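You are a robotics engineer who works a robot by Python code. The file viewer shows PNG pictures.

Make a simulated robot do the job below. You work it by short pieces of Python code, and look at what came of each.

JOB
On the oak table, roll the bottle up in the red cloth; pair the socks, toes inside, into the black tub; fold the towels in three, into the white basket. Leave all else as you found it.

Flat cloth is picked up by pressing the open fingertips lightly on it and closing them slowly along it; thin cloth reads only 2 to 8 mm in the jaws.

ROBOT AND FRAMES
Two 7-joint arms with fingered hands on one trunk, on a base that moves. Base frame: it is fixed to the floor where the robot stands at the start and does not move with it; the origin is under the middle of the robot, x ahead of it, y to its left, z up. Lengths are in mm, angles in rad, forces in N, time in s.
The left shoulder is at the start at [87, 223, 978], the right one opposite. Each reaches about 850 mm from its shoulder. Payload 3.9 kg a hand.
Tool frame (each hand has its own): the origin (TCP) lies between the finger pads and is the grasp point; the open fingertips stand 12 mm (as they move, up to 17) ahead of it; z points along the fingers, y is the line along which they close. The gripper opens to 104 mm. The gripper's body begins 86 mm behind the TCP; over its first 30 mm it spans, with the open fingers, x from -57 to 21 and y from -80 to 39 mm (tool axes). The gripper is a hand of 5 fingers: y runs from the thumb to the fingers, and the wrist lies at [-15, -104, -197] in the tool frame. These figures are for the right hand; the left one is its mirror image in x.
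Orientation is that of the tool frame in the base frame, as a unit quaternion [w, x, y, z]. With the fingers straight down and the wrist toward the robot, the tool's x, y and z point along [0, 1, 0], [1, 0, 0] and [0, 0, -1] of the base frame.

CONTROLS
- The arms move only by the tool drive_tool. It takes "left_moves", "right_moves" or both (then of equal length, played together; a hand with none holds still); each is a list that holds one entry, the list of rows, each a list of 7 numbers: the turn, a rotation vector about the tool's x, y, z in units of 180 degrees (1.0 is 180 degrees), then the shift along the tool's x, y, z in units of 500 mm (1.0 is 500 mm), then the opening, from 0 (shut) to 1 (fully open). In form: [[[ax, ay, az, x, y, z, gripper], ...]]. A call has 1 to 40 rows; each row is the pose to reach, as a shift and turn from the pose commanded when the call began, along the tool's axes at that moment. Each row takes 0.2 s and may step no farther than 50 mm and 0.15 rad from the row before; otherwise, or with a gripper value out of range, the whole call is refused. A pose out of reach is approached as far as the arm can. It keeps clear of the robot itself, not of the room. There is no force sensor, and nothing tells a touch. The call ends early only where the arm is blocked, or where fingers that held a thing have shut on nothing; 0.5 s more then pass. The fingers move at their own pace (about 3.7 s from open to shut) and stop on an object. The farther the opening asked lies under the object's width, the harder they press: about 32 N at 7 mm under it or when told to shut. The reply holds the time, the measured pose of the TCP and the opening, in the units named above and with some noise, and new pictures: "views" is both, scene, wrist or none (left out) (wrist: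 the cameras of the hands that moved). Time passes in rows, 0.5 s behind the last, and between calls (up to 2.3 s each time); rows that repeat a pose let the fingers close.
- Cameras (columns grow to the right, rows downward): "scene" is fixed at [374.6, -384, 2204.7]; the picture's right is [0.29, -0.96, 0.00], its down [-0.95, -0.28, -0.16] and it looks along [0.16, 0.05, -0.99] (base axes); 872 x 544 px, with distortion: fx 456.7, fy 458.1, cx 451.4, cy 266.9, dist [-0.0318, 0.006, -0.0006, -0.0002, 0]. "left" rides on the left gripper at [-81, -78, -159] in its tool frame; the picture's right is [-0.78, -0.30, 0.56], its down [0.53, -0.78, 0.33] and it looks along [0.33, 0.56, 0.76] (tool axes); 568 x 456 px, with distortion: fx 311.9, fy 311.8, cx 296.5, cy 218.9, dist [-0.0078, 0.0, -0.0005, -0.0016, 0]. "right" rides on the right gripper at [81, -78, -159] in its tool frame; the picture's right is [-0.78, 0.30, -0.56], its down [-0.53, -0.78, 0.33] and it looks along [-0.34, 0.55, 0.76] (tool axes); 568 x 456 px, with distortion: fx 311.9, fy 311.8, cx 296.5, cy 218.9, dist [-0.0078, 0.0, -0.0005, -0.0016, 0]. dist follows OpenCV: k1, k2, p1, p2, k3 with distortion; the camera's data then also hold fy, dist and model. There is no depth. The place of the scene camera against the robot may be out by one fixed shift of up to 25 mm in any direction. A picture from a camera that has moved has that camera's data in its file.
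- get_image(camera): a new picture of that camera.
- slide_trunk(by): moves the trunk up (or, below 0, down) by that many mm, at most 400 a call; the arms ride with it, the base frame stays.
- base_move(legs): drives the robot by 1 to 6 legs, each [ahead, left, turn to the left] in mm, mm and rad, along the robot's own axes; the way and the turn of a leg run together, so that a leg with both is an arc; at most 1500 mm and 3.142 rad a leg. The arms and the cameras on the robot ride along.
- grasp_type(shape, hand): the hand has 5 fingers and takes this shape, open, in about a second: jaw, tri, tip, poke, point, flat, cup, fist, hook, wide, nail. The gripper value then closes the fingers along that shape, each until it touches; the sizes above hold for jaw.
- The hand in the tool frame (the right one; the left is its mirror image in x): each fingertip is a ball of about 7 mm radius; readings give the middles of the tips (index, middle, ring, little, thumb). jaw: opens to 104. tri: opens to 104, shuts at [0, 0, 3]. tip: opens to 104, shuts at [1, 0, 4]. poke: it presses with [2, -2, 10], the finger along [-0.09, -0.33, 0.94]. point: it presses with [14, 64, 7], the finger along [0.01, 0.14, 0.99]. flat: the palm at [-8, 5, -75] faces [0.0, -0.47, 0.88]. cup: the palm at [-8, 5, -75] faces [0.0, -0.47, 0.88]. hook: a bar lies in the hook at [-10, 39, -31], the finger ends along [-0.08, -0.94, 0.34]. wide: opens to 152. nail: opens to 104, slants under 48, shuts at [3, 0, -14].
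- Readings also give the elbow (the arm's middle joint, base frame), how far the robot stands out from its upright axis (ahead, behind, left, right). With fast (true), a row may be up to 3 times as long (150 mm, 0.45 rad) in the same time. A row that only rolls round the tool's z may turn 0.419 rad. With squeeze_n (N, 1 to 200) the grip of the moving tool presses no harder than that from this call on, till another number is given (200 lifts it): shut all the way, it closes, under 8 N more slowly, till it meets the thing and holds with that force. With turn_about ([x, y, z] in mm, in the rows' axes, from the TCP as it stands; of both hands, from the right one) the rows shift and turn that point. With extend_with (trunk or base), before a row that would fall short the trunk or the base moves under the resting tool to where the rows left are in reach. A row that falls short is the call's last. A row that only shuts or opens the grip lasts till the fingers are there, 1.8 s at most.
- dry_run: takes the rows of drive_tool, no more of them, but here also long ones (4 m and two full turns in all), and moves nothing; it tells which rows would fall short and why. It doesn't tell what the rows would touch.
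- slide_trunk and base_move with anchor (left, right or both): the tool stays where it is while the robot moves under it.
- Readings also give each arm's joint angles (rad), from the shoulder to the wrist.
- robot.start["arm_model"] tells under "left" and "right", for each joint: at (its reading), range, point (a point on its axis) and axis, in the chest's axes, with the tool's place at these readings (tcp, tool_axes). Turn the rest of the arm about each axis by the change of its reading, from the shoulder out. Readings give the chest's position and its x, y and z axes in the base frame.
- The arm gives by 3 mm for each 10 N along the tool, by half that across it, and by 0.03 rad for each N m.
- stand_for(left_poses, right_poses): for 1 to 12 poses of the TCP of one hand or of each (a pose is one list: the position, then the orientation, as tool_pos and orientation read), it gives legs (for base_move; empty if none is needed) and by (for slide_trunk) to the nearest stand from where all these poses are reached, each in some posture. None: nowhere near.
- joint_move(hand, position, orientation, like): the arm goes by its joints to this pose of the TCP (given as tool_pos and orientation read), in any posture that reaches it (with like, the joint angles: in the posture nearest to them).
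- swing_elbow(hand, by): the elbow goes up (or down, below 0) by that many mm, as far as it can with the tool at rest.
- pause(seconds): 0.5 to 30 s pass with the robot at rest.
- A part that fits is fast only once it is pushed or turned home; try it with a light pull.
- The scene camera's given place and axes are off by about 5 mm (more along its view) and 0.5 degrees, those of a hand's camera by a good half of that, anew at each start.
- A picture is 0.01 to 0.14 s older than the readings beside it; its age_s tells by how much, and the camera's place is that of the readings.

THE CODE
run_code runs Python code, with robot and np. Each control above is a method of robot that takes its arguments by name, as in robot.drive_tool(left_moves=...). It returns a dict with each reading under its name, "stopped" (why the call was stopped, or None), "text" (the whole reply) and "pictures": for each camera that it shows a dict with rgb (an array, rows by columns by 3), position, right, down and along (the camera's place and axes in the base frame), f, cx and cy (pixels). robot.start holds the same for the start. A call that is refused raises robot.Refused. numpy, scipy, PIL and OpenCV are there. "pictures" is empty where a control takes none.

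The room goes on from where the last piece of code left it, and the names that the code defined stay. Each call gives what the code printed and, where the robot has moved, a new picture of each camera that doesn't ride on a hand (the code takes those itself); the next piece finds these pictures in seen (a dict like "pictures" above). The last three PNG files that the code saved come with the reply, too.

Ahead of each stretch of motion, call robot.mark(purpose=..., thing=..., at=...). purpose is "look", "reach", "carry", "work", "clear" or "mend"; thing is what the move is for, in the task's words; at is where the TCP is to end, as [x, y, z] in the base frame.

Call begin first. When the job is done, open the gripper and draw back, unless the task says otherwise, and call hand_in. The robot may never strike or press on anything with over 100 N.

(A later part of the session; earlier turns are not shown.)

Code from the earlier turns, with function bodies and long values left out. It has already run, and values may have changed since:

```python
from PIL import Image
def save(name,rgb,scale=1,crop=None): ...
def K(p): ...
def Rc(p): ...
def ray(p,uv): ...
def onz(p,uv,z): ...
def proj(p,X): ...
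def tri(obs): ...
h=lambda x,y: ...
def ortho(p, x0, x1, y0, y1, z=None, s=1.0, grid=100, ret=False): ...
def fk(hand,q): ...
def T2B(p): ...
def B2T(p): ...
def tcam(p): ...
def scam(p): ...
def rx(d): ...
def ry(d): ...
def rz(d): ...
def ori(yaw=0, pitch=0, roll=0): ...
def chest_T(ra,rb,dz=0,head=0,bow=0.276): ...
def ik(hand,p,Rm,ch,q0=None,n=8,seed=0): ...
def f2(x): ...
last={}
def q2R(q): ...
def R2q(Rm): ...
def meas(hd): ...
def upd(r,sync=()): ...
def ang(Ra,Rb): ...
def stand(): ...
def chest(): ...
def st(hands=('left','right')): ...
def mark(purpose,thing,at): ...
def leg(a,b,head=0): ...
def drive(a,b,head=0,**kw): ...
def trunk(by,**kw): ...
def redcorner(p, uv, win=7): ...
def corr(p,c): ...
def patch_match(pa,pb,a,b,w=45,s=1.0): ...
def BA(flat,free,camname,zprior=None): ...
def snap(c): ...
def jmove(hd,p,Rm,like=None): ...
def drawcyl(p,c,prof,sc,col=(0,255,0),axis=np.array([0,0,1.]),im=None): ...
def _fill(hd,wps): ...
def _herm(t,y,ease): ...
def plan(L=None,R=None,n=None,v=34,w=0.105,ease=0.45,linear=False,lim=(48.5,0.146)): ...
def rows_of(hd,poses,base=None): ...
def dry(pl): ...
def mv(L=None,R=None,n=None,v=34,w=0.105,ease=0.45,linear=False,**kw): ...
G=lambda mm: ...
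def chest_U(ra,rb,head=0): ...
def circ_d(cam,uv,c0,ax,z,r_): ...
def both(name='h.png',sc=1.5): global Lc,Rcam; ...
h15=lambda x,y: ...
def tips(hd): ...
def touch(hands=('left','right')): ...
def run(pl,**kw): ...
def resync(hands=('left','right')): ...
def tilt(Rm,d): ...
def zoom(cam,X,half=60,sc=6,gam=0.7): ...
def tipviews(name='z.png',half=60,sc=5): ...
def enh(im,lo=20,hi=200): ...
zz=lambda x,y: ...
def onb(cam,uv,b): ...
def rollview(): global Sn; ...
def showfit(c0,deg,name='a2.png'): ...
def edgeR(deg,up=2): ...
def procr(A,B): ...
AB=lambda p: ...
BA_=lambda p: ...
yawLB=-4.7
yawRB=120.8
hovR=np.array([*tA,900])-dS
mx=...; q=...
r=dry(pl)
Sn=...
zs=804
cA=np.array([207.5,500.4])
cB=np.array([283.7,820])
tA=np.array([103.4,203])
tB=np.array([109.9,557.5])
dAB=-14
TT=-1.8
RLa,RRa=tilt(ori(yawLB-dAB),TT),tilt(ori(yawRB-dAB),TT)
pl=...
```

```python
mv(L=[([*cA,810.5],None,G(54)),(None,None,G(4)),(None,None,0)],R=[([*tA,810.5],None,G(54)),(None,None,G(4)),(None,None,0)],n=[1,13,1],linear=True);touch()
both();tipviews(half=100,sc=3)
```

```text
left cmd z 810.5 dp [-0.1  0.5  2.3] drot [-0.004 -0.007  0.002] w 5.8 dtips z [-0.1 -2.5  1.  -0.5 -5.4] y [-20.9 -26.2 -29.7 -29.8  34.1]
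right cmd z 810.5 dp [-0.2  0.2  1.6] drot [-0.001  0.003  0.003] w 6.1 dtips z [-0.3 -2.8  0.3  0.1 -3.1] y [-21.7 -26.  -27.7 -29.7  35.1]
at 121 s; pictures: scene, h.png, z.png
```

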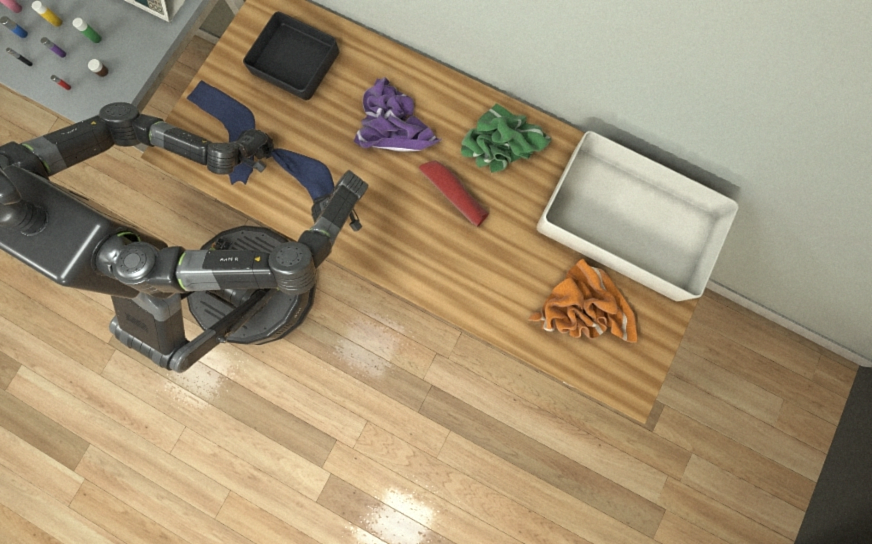

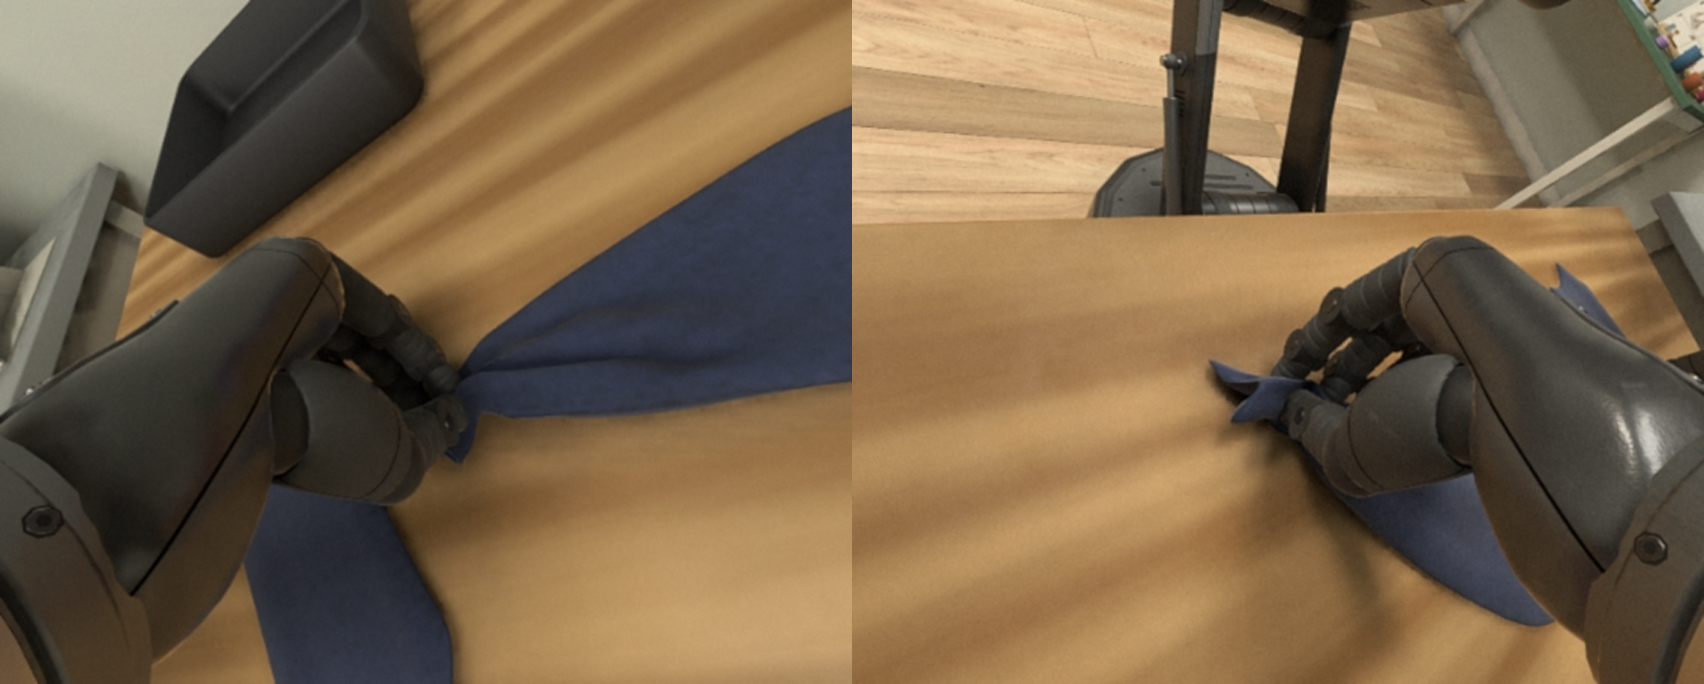

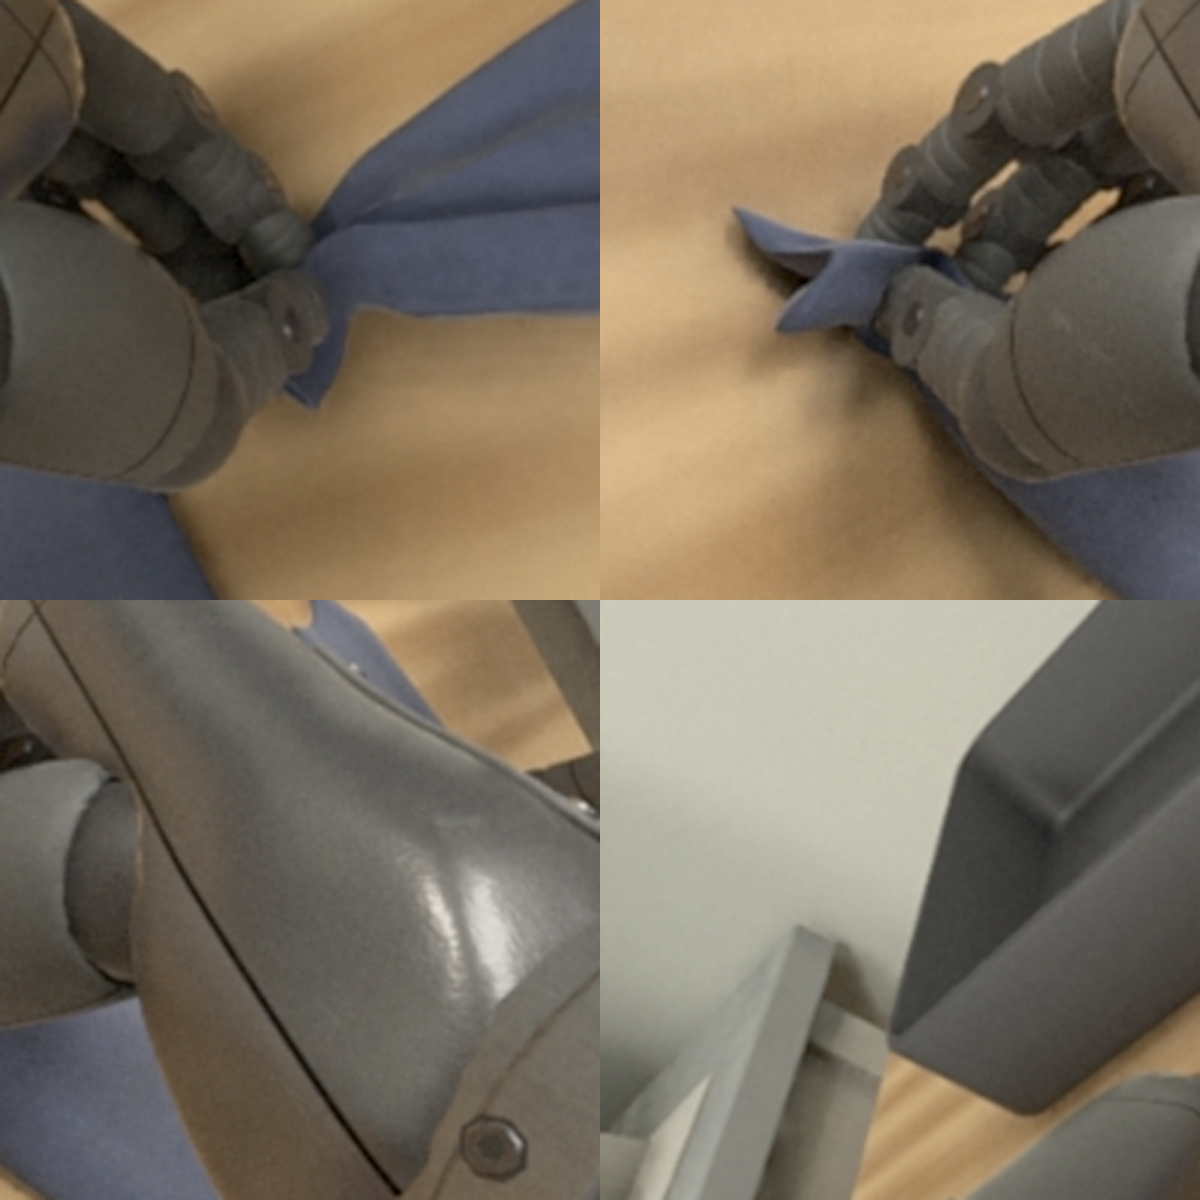

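```python
nA=np.array([0.944,-0.33]);nB=np.array([0.834,-0.552])
RLb,RRb=tilt(ori(yawLB),TT),tilt(ori(yawRB),TT)
P3=lambda p,z:np.array([p[0],p[1],z],float)
mark('carry','sock',P3(cB,815))
pl=plan(L=[(P3(cA+35*nA,875),),(P3(cA+75*nA+[0,50],955),),(P3(cB+112*nB,958),RLb)],
        R=[(P3(tA+35*nA,875),),(P3(tA+75*nA+[0,50],955),),(P3(tB+112*nB,958),RRb)],v=[20,28,30])
dry(pl);run(pl);st()
both();Sn=snap('scene')
```

```text
17 rows; dry: every row is in reach
left fingertips at the last pose, as now bent (base frame): [[1016.0, 575.0, 954.0], [1013.0, 593.0, 956.0], [1016.0, 608.0, 957.0], [1022.0, 623.0, 970.0], [1003.0, 581.0, 959.0]]
right fingertips at the last pose, as now bent (base frame): [[772.0, 364.0, 954.0], [792.0, 369.0, 955.0], [808.0, 371.0, 957.0], [822.0, 378.0, 970.0], [784.0, 356.0, 959.0]]
left p [377.4 761.4 957.1] dp [ 0.3  3.2 -0.9] dR 0.006 w 0.7 q [ 1.37  0.6  -1.33  1.48  0.87 -1.19  0.87] elb [  55.4 1002.5 1128. ]
right p [204.  496.8 957.6] dp [ 0.7  1.2 -0.4] dR 0.006 w 2.2 q [ 1.67  0.62 -1.8   1.44  2.33 -1.28 -1.49] elb [  45.7  213.7 1204. ]
t 125.1 stand [-244.83  613.3    -0.02] chest [-263.4  616.  1189. ] trunk [-304.0, 88.0]
at 125 s; pictures: scene, h.png
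```

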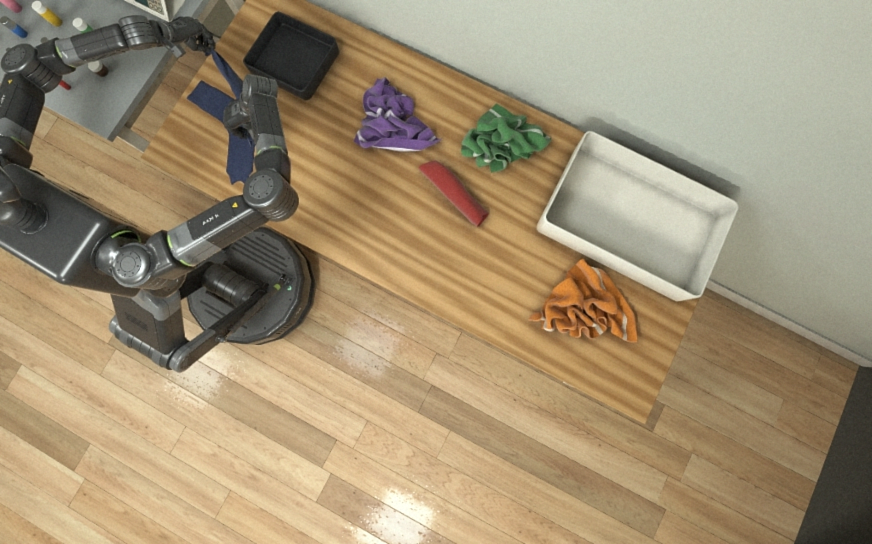

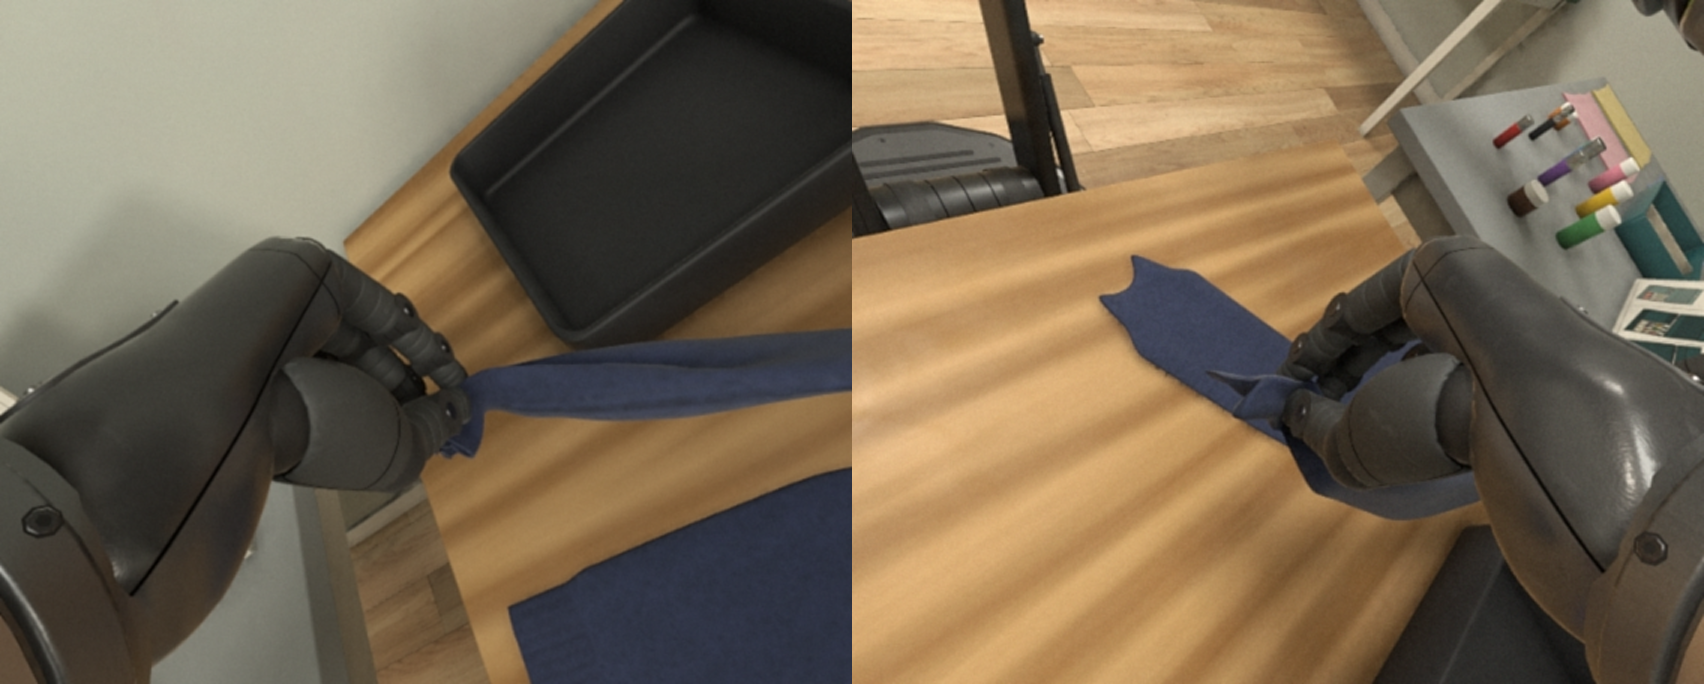

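```python
pl=plan(L=[(P3(cB+106*nB,932),),(P3(cB+50*nB,872),),(P3(cB+2*nB,818),)],R=[(P3(tB+106*nB,932),),(P3(tB+50*nB,872),),(P3(tB+2*nB,818),)],v=[14,18,16])
run(pl);touch()
both();Sn=snap('scene')
def sockview():
    Image.fromarray(np.hstack([enh(ortho(x,20,380,470,900,z=806,s=1.45,grid=50),0,200) for x in (Lc,Rcam,Sn)])).save('o.png')
sockview()
```

```text
left cmd z 818.0 dp [-0.4  2.3 -0.1] drot [ 0.002 -0.005 -0.005] w 0.7 dtips z [ 0.2 -2.4  0.7  0.2 -3.4] y [-19.2 -30.9 -32.3 -32.8  37.3]
right cmd z 818.0 dp [0.8 1.3 0. ] drot [ 0.005 -0.001 -0.   ] w 2.2 dtips z [ 0.2 -0.1  0.5 -0.1 -2.7] y [-22.8 -24.6 -32.3 -31.8  35.9]
at 128 s; pictures: scene, h.png, o.png
```

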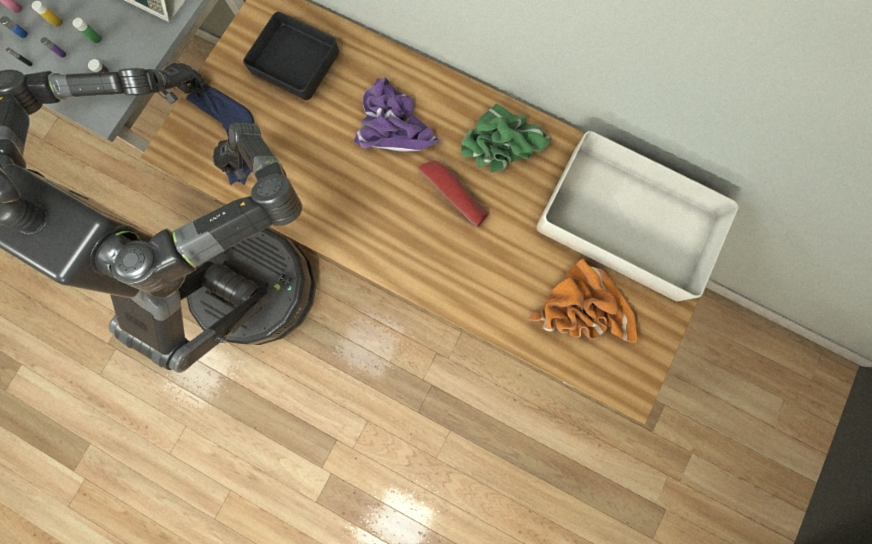

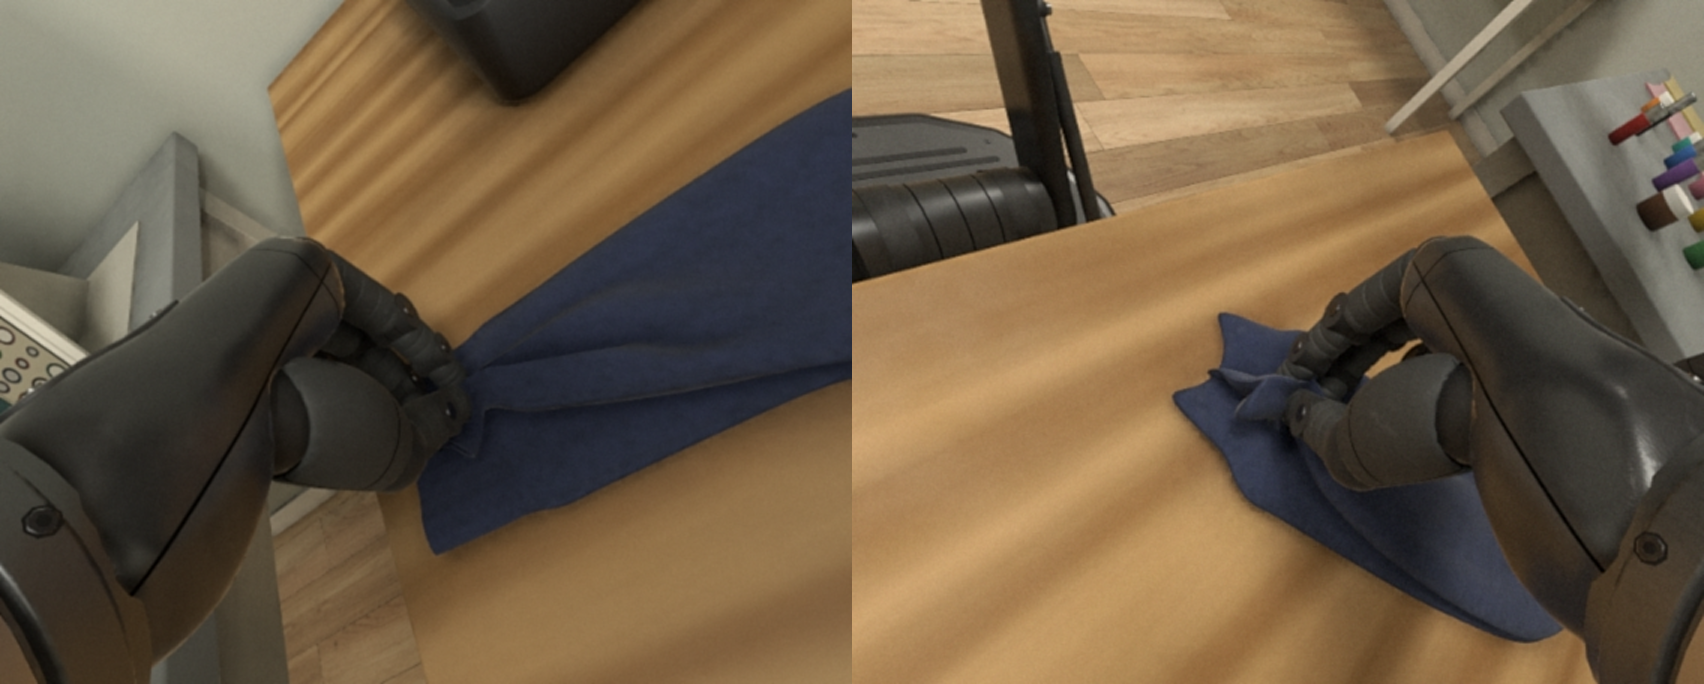

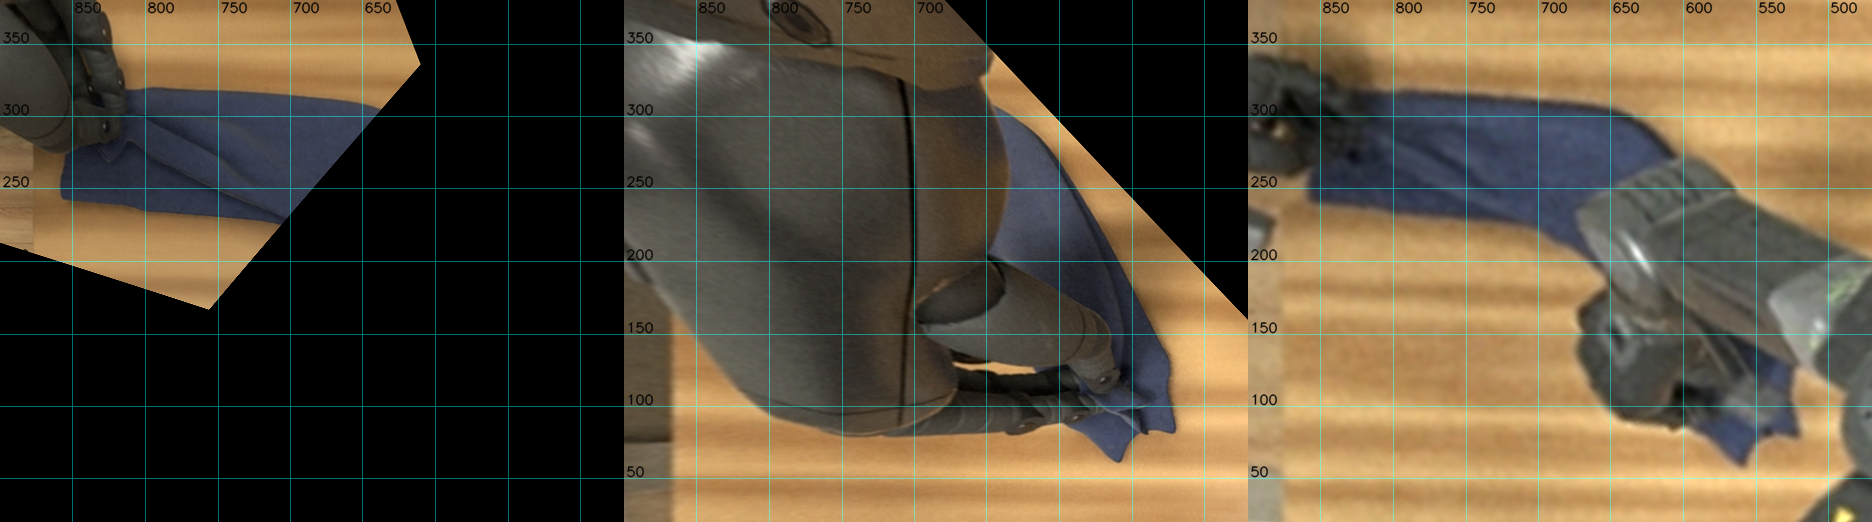

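```python
resync()
mark('reach','socks',P3(tB,811))
cB2=np.array([282,826.]);tB2=np.array([109,558.5])
mv(L=[(P3(cB2,820),RLb,G(56)),(P3(cB2,820),RLb,G(56)),(P3(cB2,810.5),RLb,G(56))],R=[(P3(tB2,820),RRb,G(56)),(P3(tB2,820),RRb,G(56)),(P3(tB2,810.5),RRb,G(56))],n=[9,2,3],linear=True)
t0={hd:tips(hd) for hd in ('left','right')};touch()
both();tipviews(half=100,sc=3)
```

```text
left cmd z 810.5 dp [ 1.  -0.5  4.1] drot [-0.002 -0.003  0.005] w 55.4 dtips z [0. 0. 0. 0. 0.] y [0. 0. 0. 0. 0.]
right cmd z 810.5 dp [0.4 0.7 2.8] drot [ 0.003 -0.003  0.004] w 54.9 dtips z [0. 0. 0. 0. 0.] y [0. 0. 0. 0. 0.]
at 132 s; pictures: scene, h.png, z.png
```

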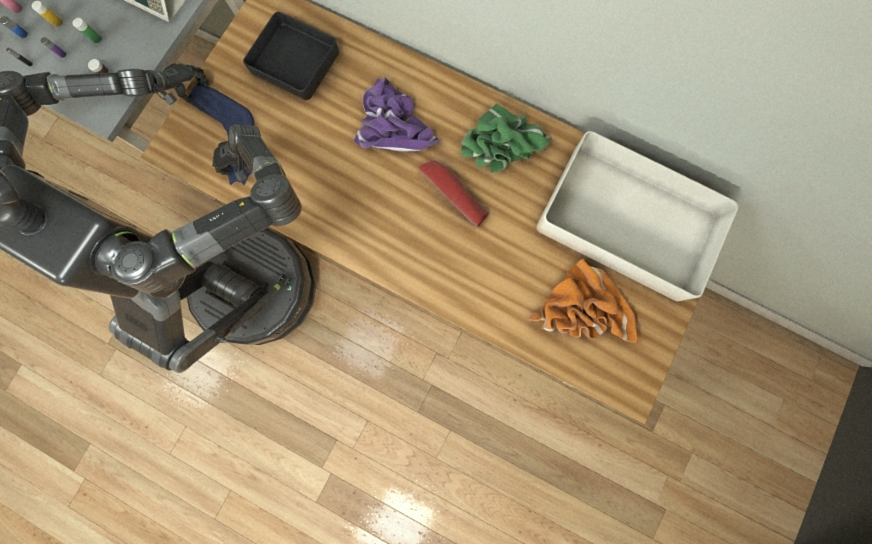

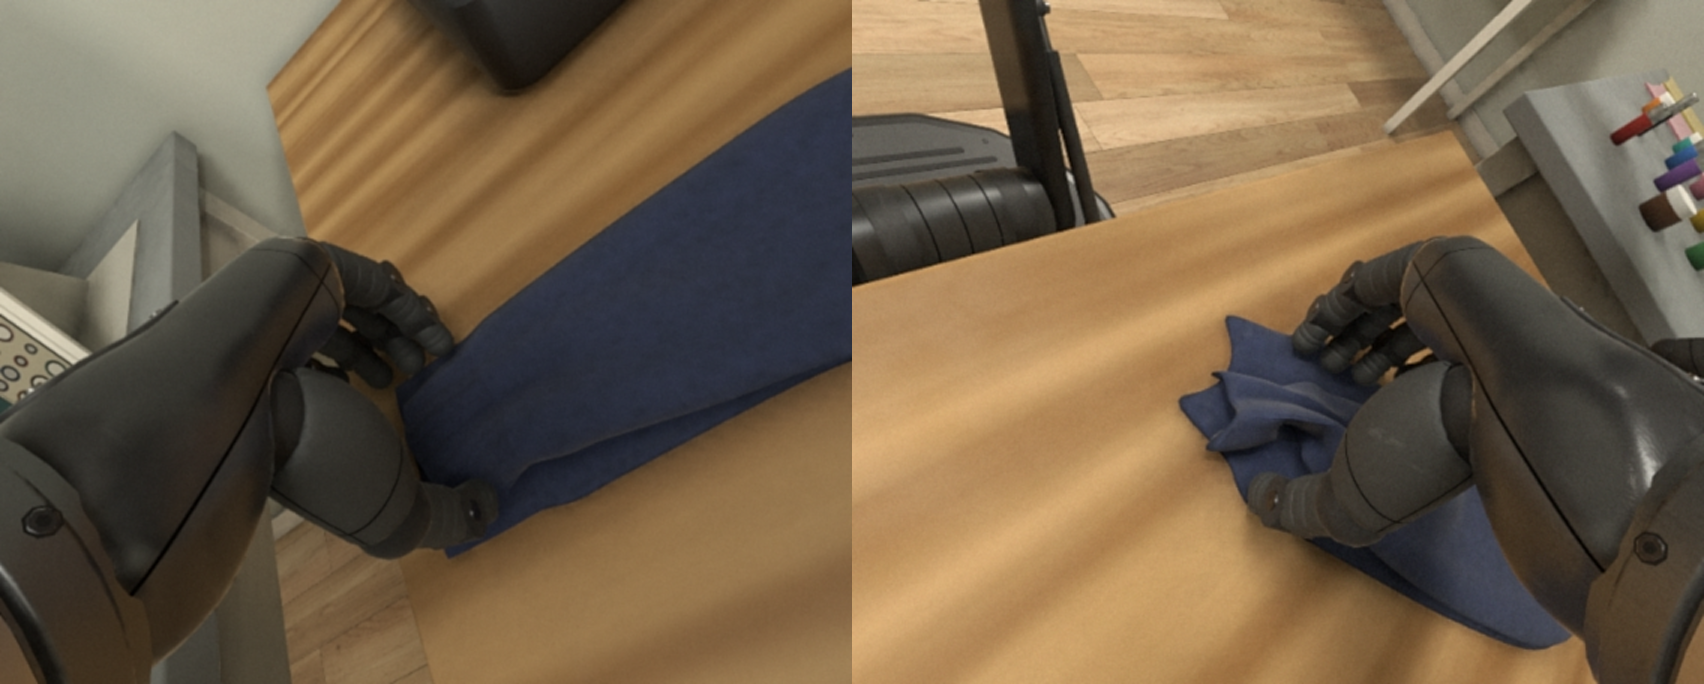

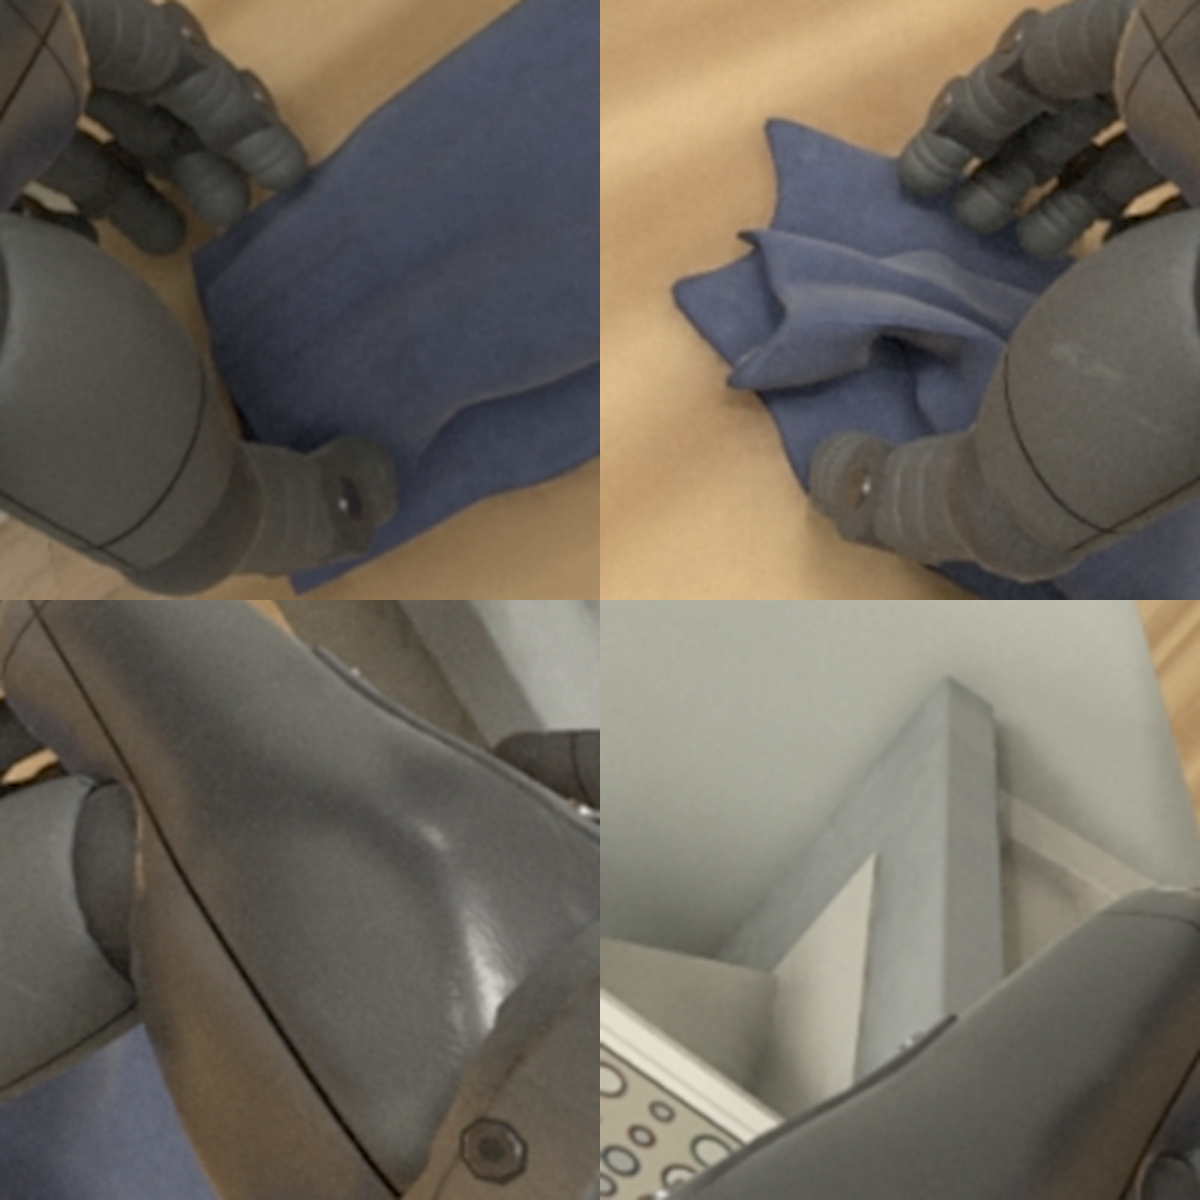

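```python
mv(L=[(P3(cB2+[-3,0],811),None,G(4)),(None,None,0)],R=[(None,None,G(4)),(None,None,0)],n=[13,1],linear=True);touch()
both();tipviews(half=100,sc=3)
```

```text
left cmd z 811.0 dp [ 1.4 -1.2  1.2] drot [-0.011 -0.004  0.005] w 9.5 dtips z [-1.6 -1.   0.  -1.4 -3.9] y [-22.2 -23.1 -27.9 -28.6  34.3]
right cmd z 810.5 dp [0.3 0.7 1.6] drot [-0.007 -0.003 -0.   ] w 8.2 dtips z [ 0.5 -0.2  1.6  0.2 -2.5] y [-22.2 -24.8 -27.8 -27.1  32.4]
at 139 s; pictures: scene, h.png, z.png
```

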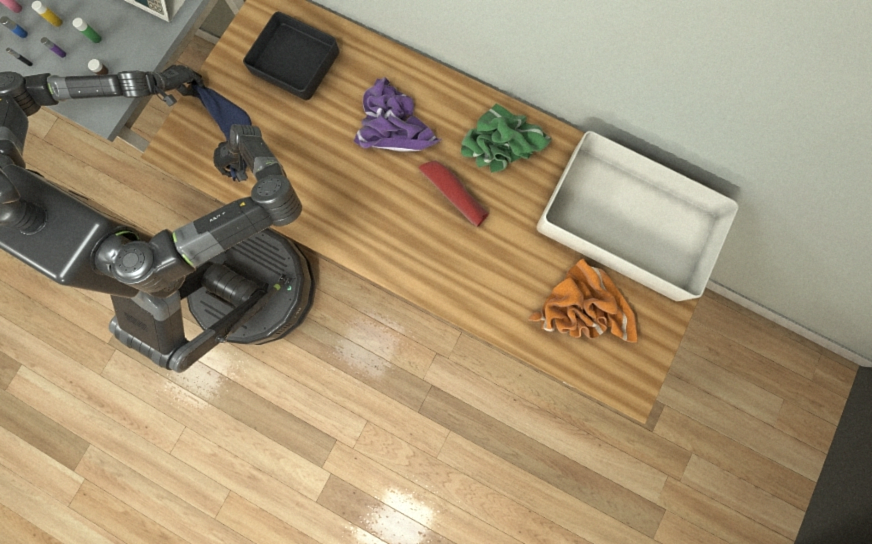

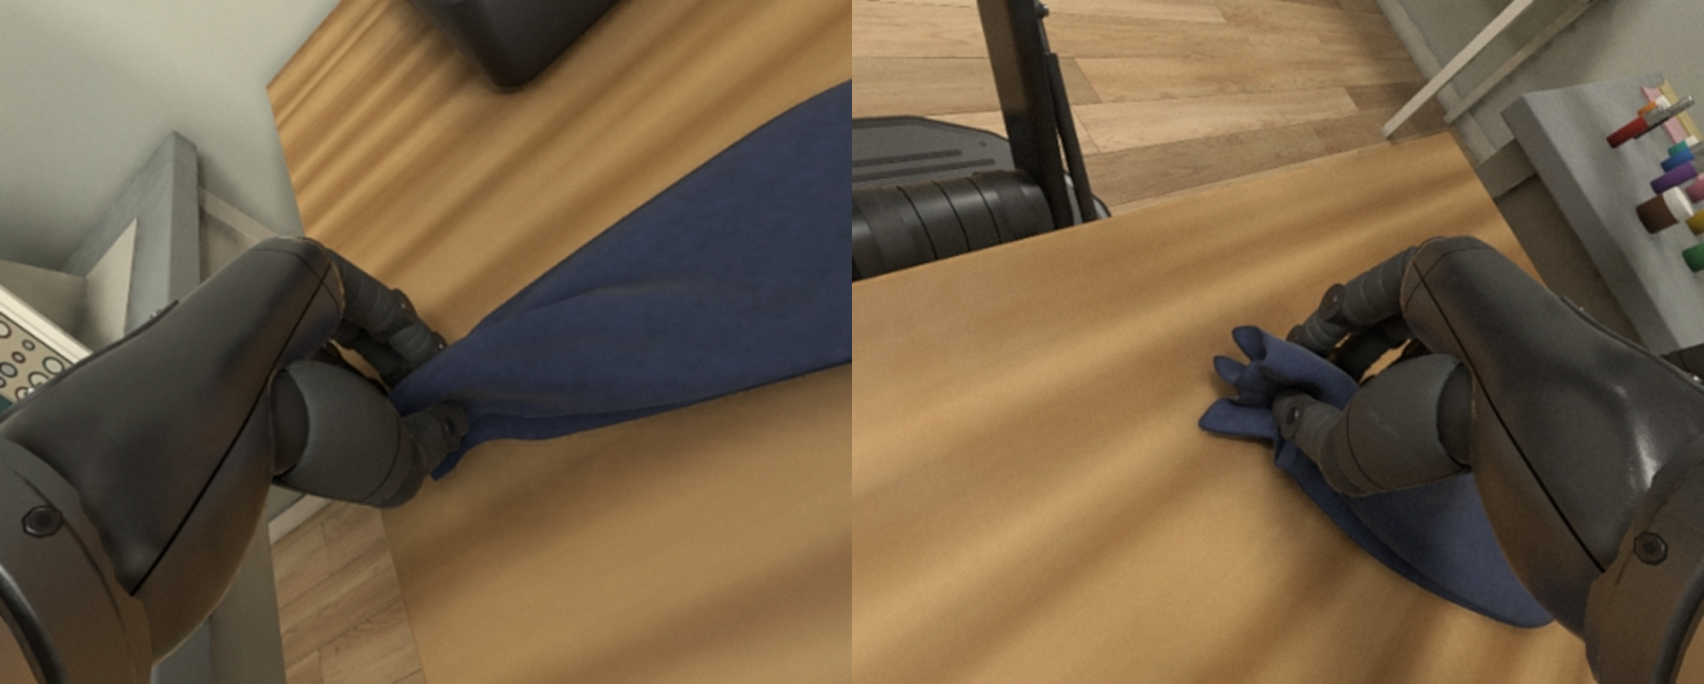

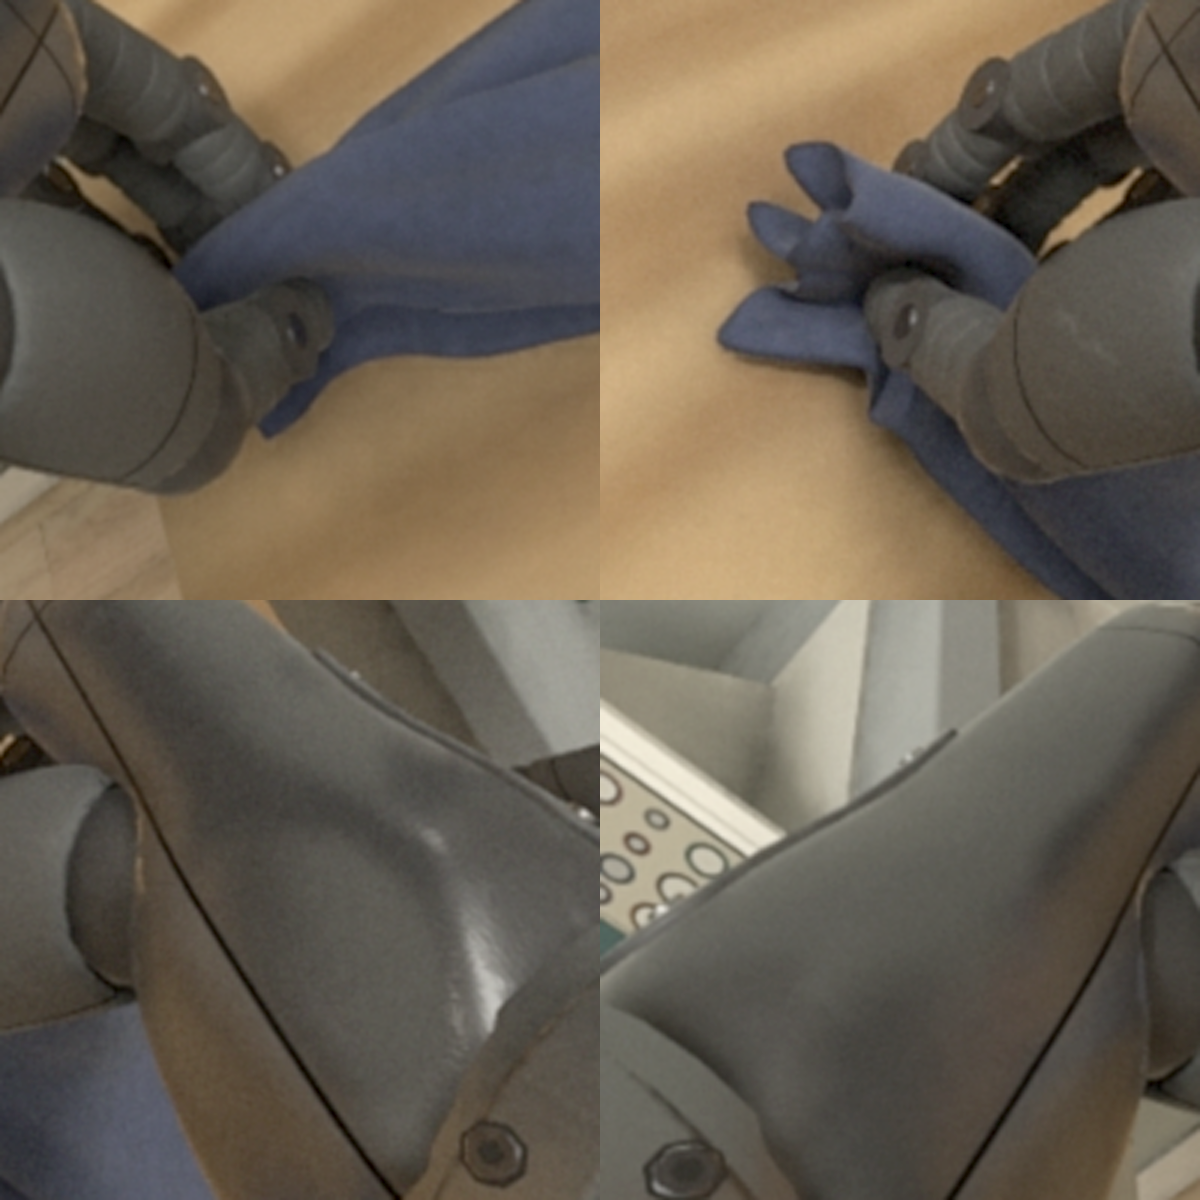

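```python
mark('work','socks',[254,700,843])
pl=plan(R=[([133,573,858],),([193,614,897],),([236,668,878],),([256,702,843],ori(yawRB-3))],
        L=[([279,825,818],tilt(ori(-10),TT)),([279,824,822],ori(-22)),([279,824,822],ori(-31)),([279,824,822],ori(-31))],v=16)
r=dry(pl)
if 'every row' in r['text']:
    run(pl);st();both();tipviews(half=100,sc=3);Sn=snap('scene')
```

```text
19 rows; dry: every row is in reach
left fingertips at the last pose, as now bent (base frame): [[929.0, 654.0, 818.0], [937.0, 664.0, 819.0], [944.0, 680.0, 821.0], [956.0, 689.0, 834.0], [919.0, 666.0, 822.0]]
right fingertips at the last pose, as now bent (base frame): [[857.0, 552.0, 840.0], [882.0, 559.0, 840.0], [899.0, 561.0, 843.0], [912.0, 568.0, 855.0], [871.0, 548.0, 844.0]]
left p [279.5 824.4 820.9] dp [ 0.5  0.4 -1.1] dR 0.002 w 9.2 q [ 1.18  0.92 -1.52  1.66  1.05 -0.69  0.38] elb [ -22.1 1083.4 1103. ]
right p [256.4 700.6 843.1] dp [ 0.4 -1.4  0.1] dR 0.006 w 2.0 q [ 1.4  -0.06 -1.76  0.69  2.26 -1.19 -1.52] elb [  89.5  427.7 1121. ]
t 144.7 stand [-244.83  613.3    -0.02] chest [-263.7  617.9 1189.4] trunk [-304.0, 88.0]
at 146 s; pictures: scene, h.png, z.png
```

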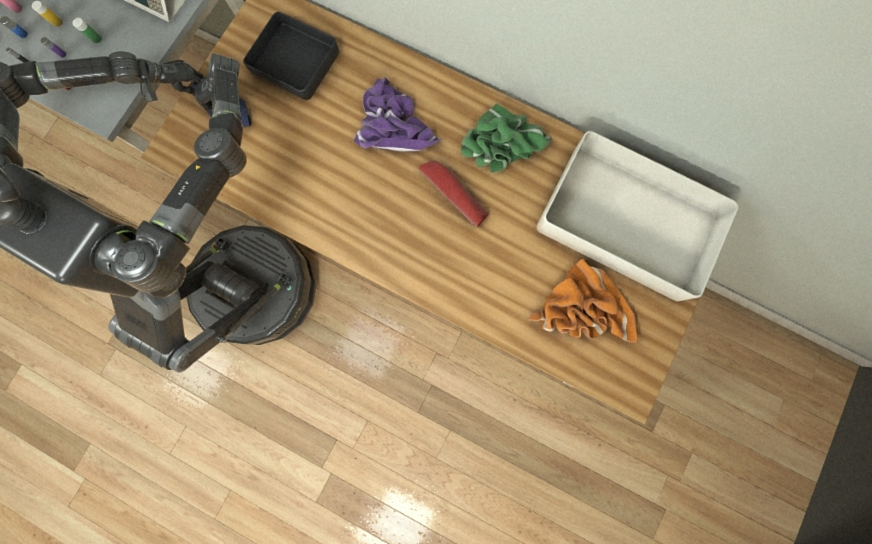

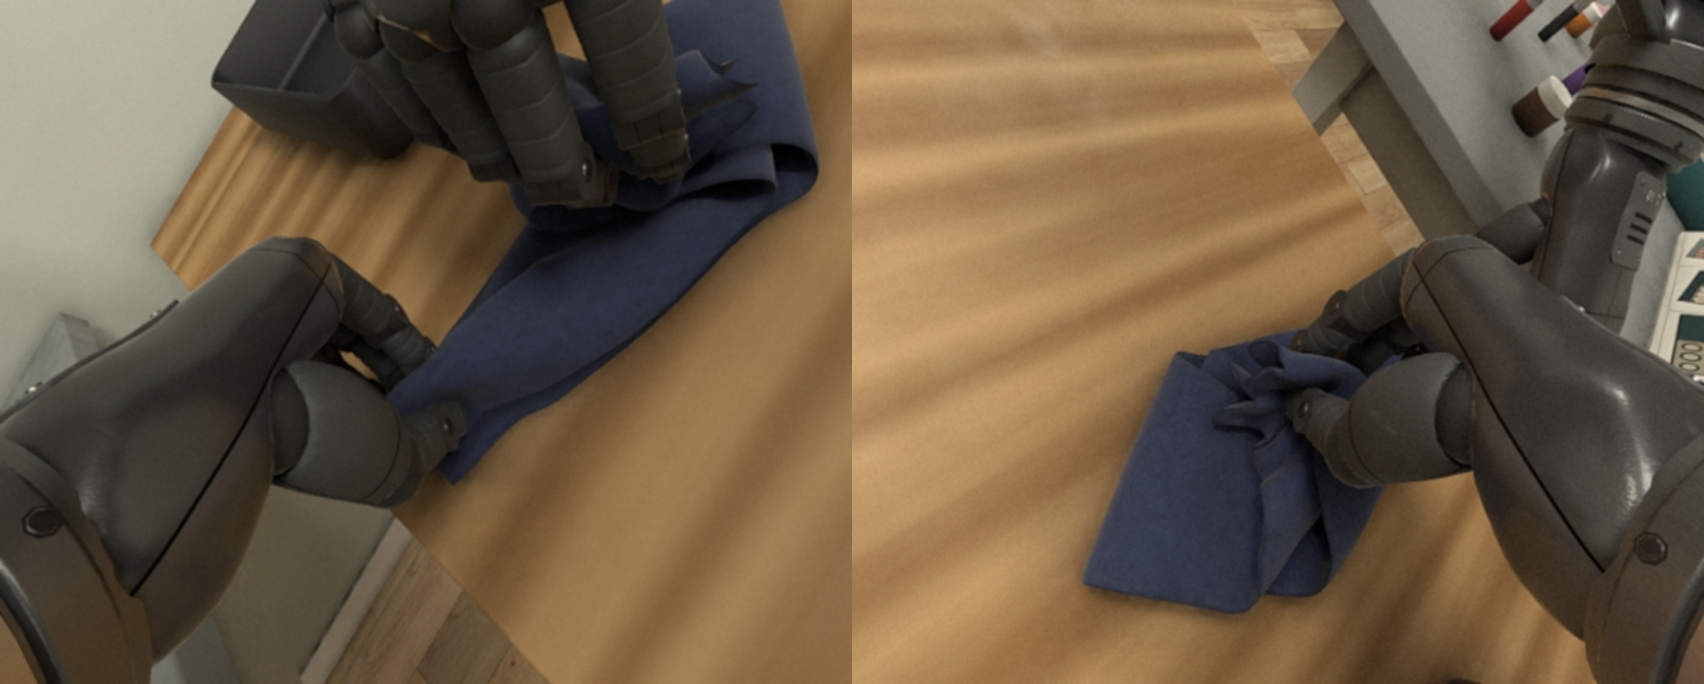

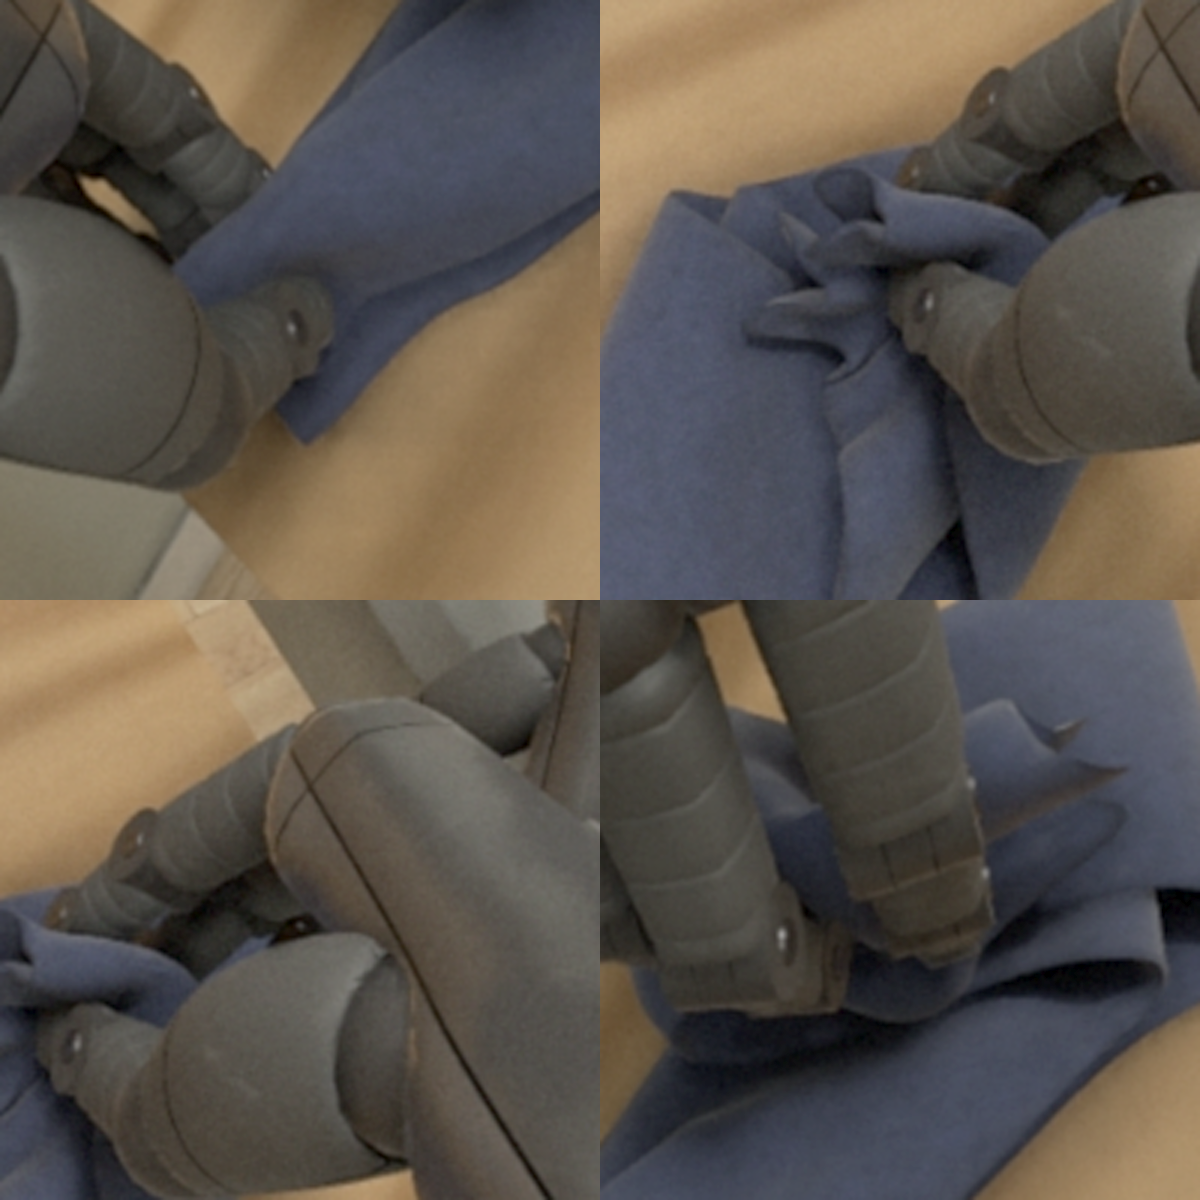

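```python
def sockview(z=812):
    Image.fromarray(np.hstack([enh(ortho(x,130,380,560,880,z=z,s=1.9,grid=50),0,190) for x in (Lc,Rcam,Sn)])).save('o.png')
sockview()
```

```text
at 146 s; pictures: o.png
```

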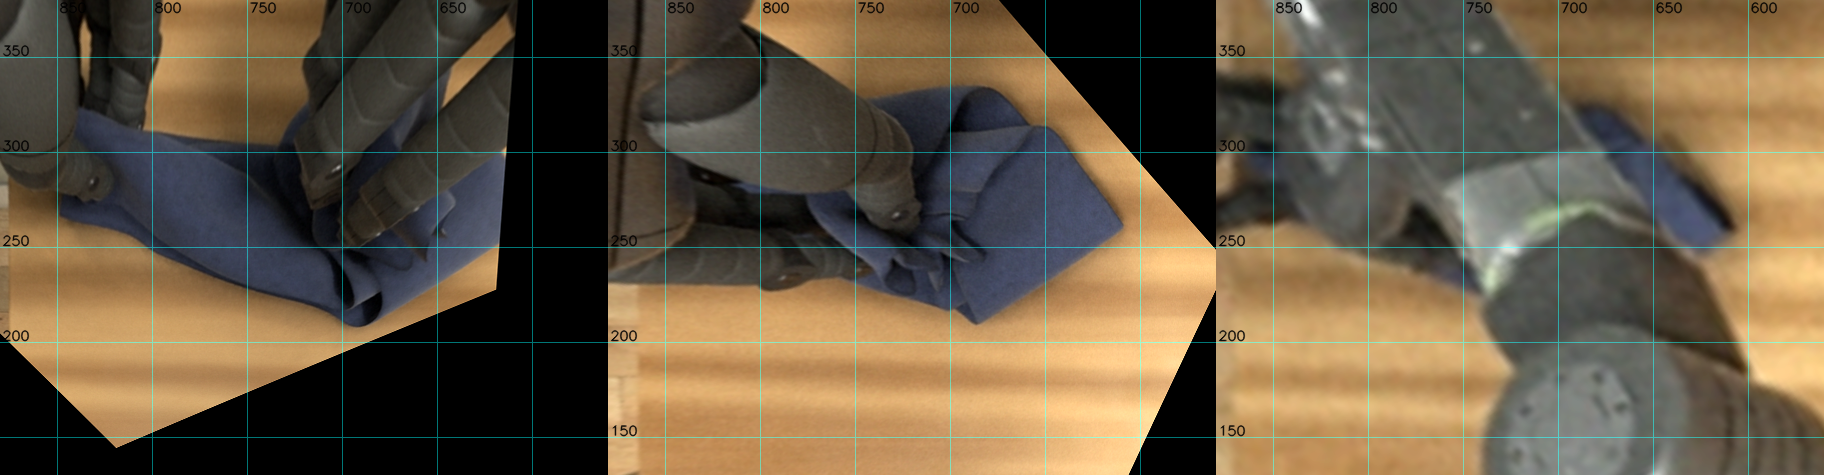

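```python
SH=np.array([0,-110.])
def sup(hd,yaw,th):
    # supination: the index side of the hand goes up by th degrees
    return ori(yaw)@ry(th if hd=='right' else -th)
print(f2(sup('right',0,70)),f2(sup('left',0,70)))
ch=chest()
for nm,hd,p,Rm in [('toeL','left',[107,446,812],ori(-59)),('toeLmid','left',[200,500,905],sup('left',-45,55)),('toeLend','left',[245,571,872],sup('left',-25,68)),
   ('cufR','right',[282,726,812],ori(-5)),('cufRmid','right',[275,620,925],sup('right',-15,55)),('cufRend','right',[225,535,880],sup('right',-25,68)),('toeR','right',[109,448,812],ori(121)),('cufL','left',[280,716,812],ori(-5))]:
      r=ik(hd,p,Rm,ch,q0=[0.9,0.6,-1.1,1.7,0.5,-1.2,0.8],n=1);print('  ',nm,round(r['err']),round(r['mg'],2),f2(r['q']),r['elbow'])
```

```text
[[ 0.    1.    0.  ]
 [ 0.34  0.    0.94]
 [ 0.94  0.   -0.34]] [[ 0.    1.    0.  ]
 [ 0.34  0.   -0.94]
 [-0.94  0.   -0.34]]
   toeL 0 0.48 [ 0.91  0.08 -1.42  1.68  0.58 -1.14  0.53] [ 31.4 843.  980.3]
   toeLmid 0 0.62 [ 0.84  0.22 -0.89  1.31  1.62 -1.03  0.14] [ 20.8 894.2 974.5]
   toeLend 0 0.69 [ 0.58  0.29 -0.61  1.32  1.63 -0.91  0.12] [-41.9 919.9 925.6]
   cufR 0 0.3 [ 1.07 -0.1  -1.41  1.15  0.38 -1.38  1.36] [  52.8  444.1 1028.7]
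   cufRmid 0 0.63 [ 0.51  0.38 -0.69  1.88  0.36 -0.91  1.46] [-73.9 283.8 922.1]
   cufRend 0 0.51 [ 0.04  0.44 -0.42  2.    0.26 -0.54  1.49] [-210.5  263.   889.1]
   toeR 0 0.69 [ 0.94  0.84 -1.24  1.71  1.77 -1.32 -1.42] [ -43.8  161.5 1052. ]
   cufL 0 0.76 [ 0.89  0.54 -1.18  1.68  0.44 -1.25  1.01] [   5.6  989.8 1005. ]
at 146 s; pictures: none, as the robot has not moved
```

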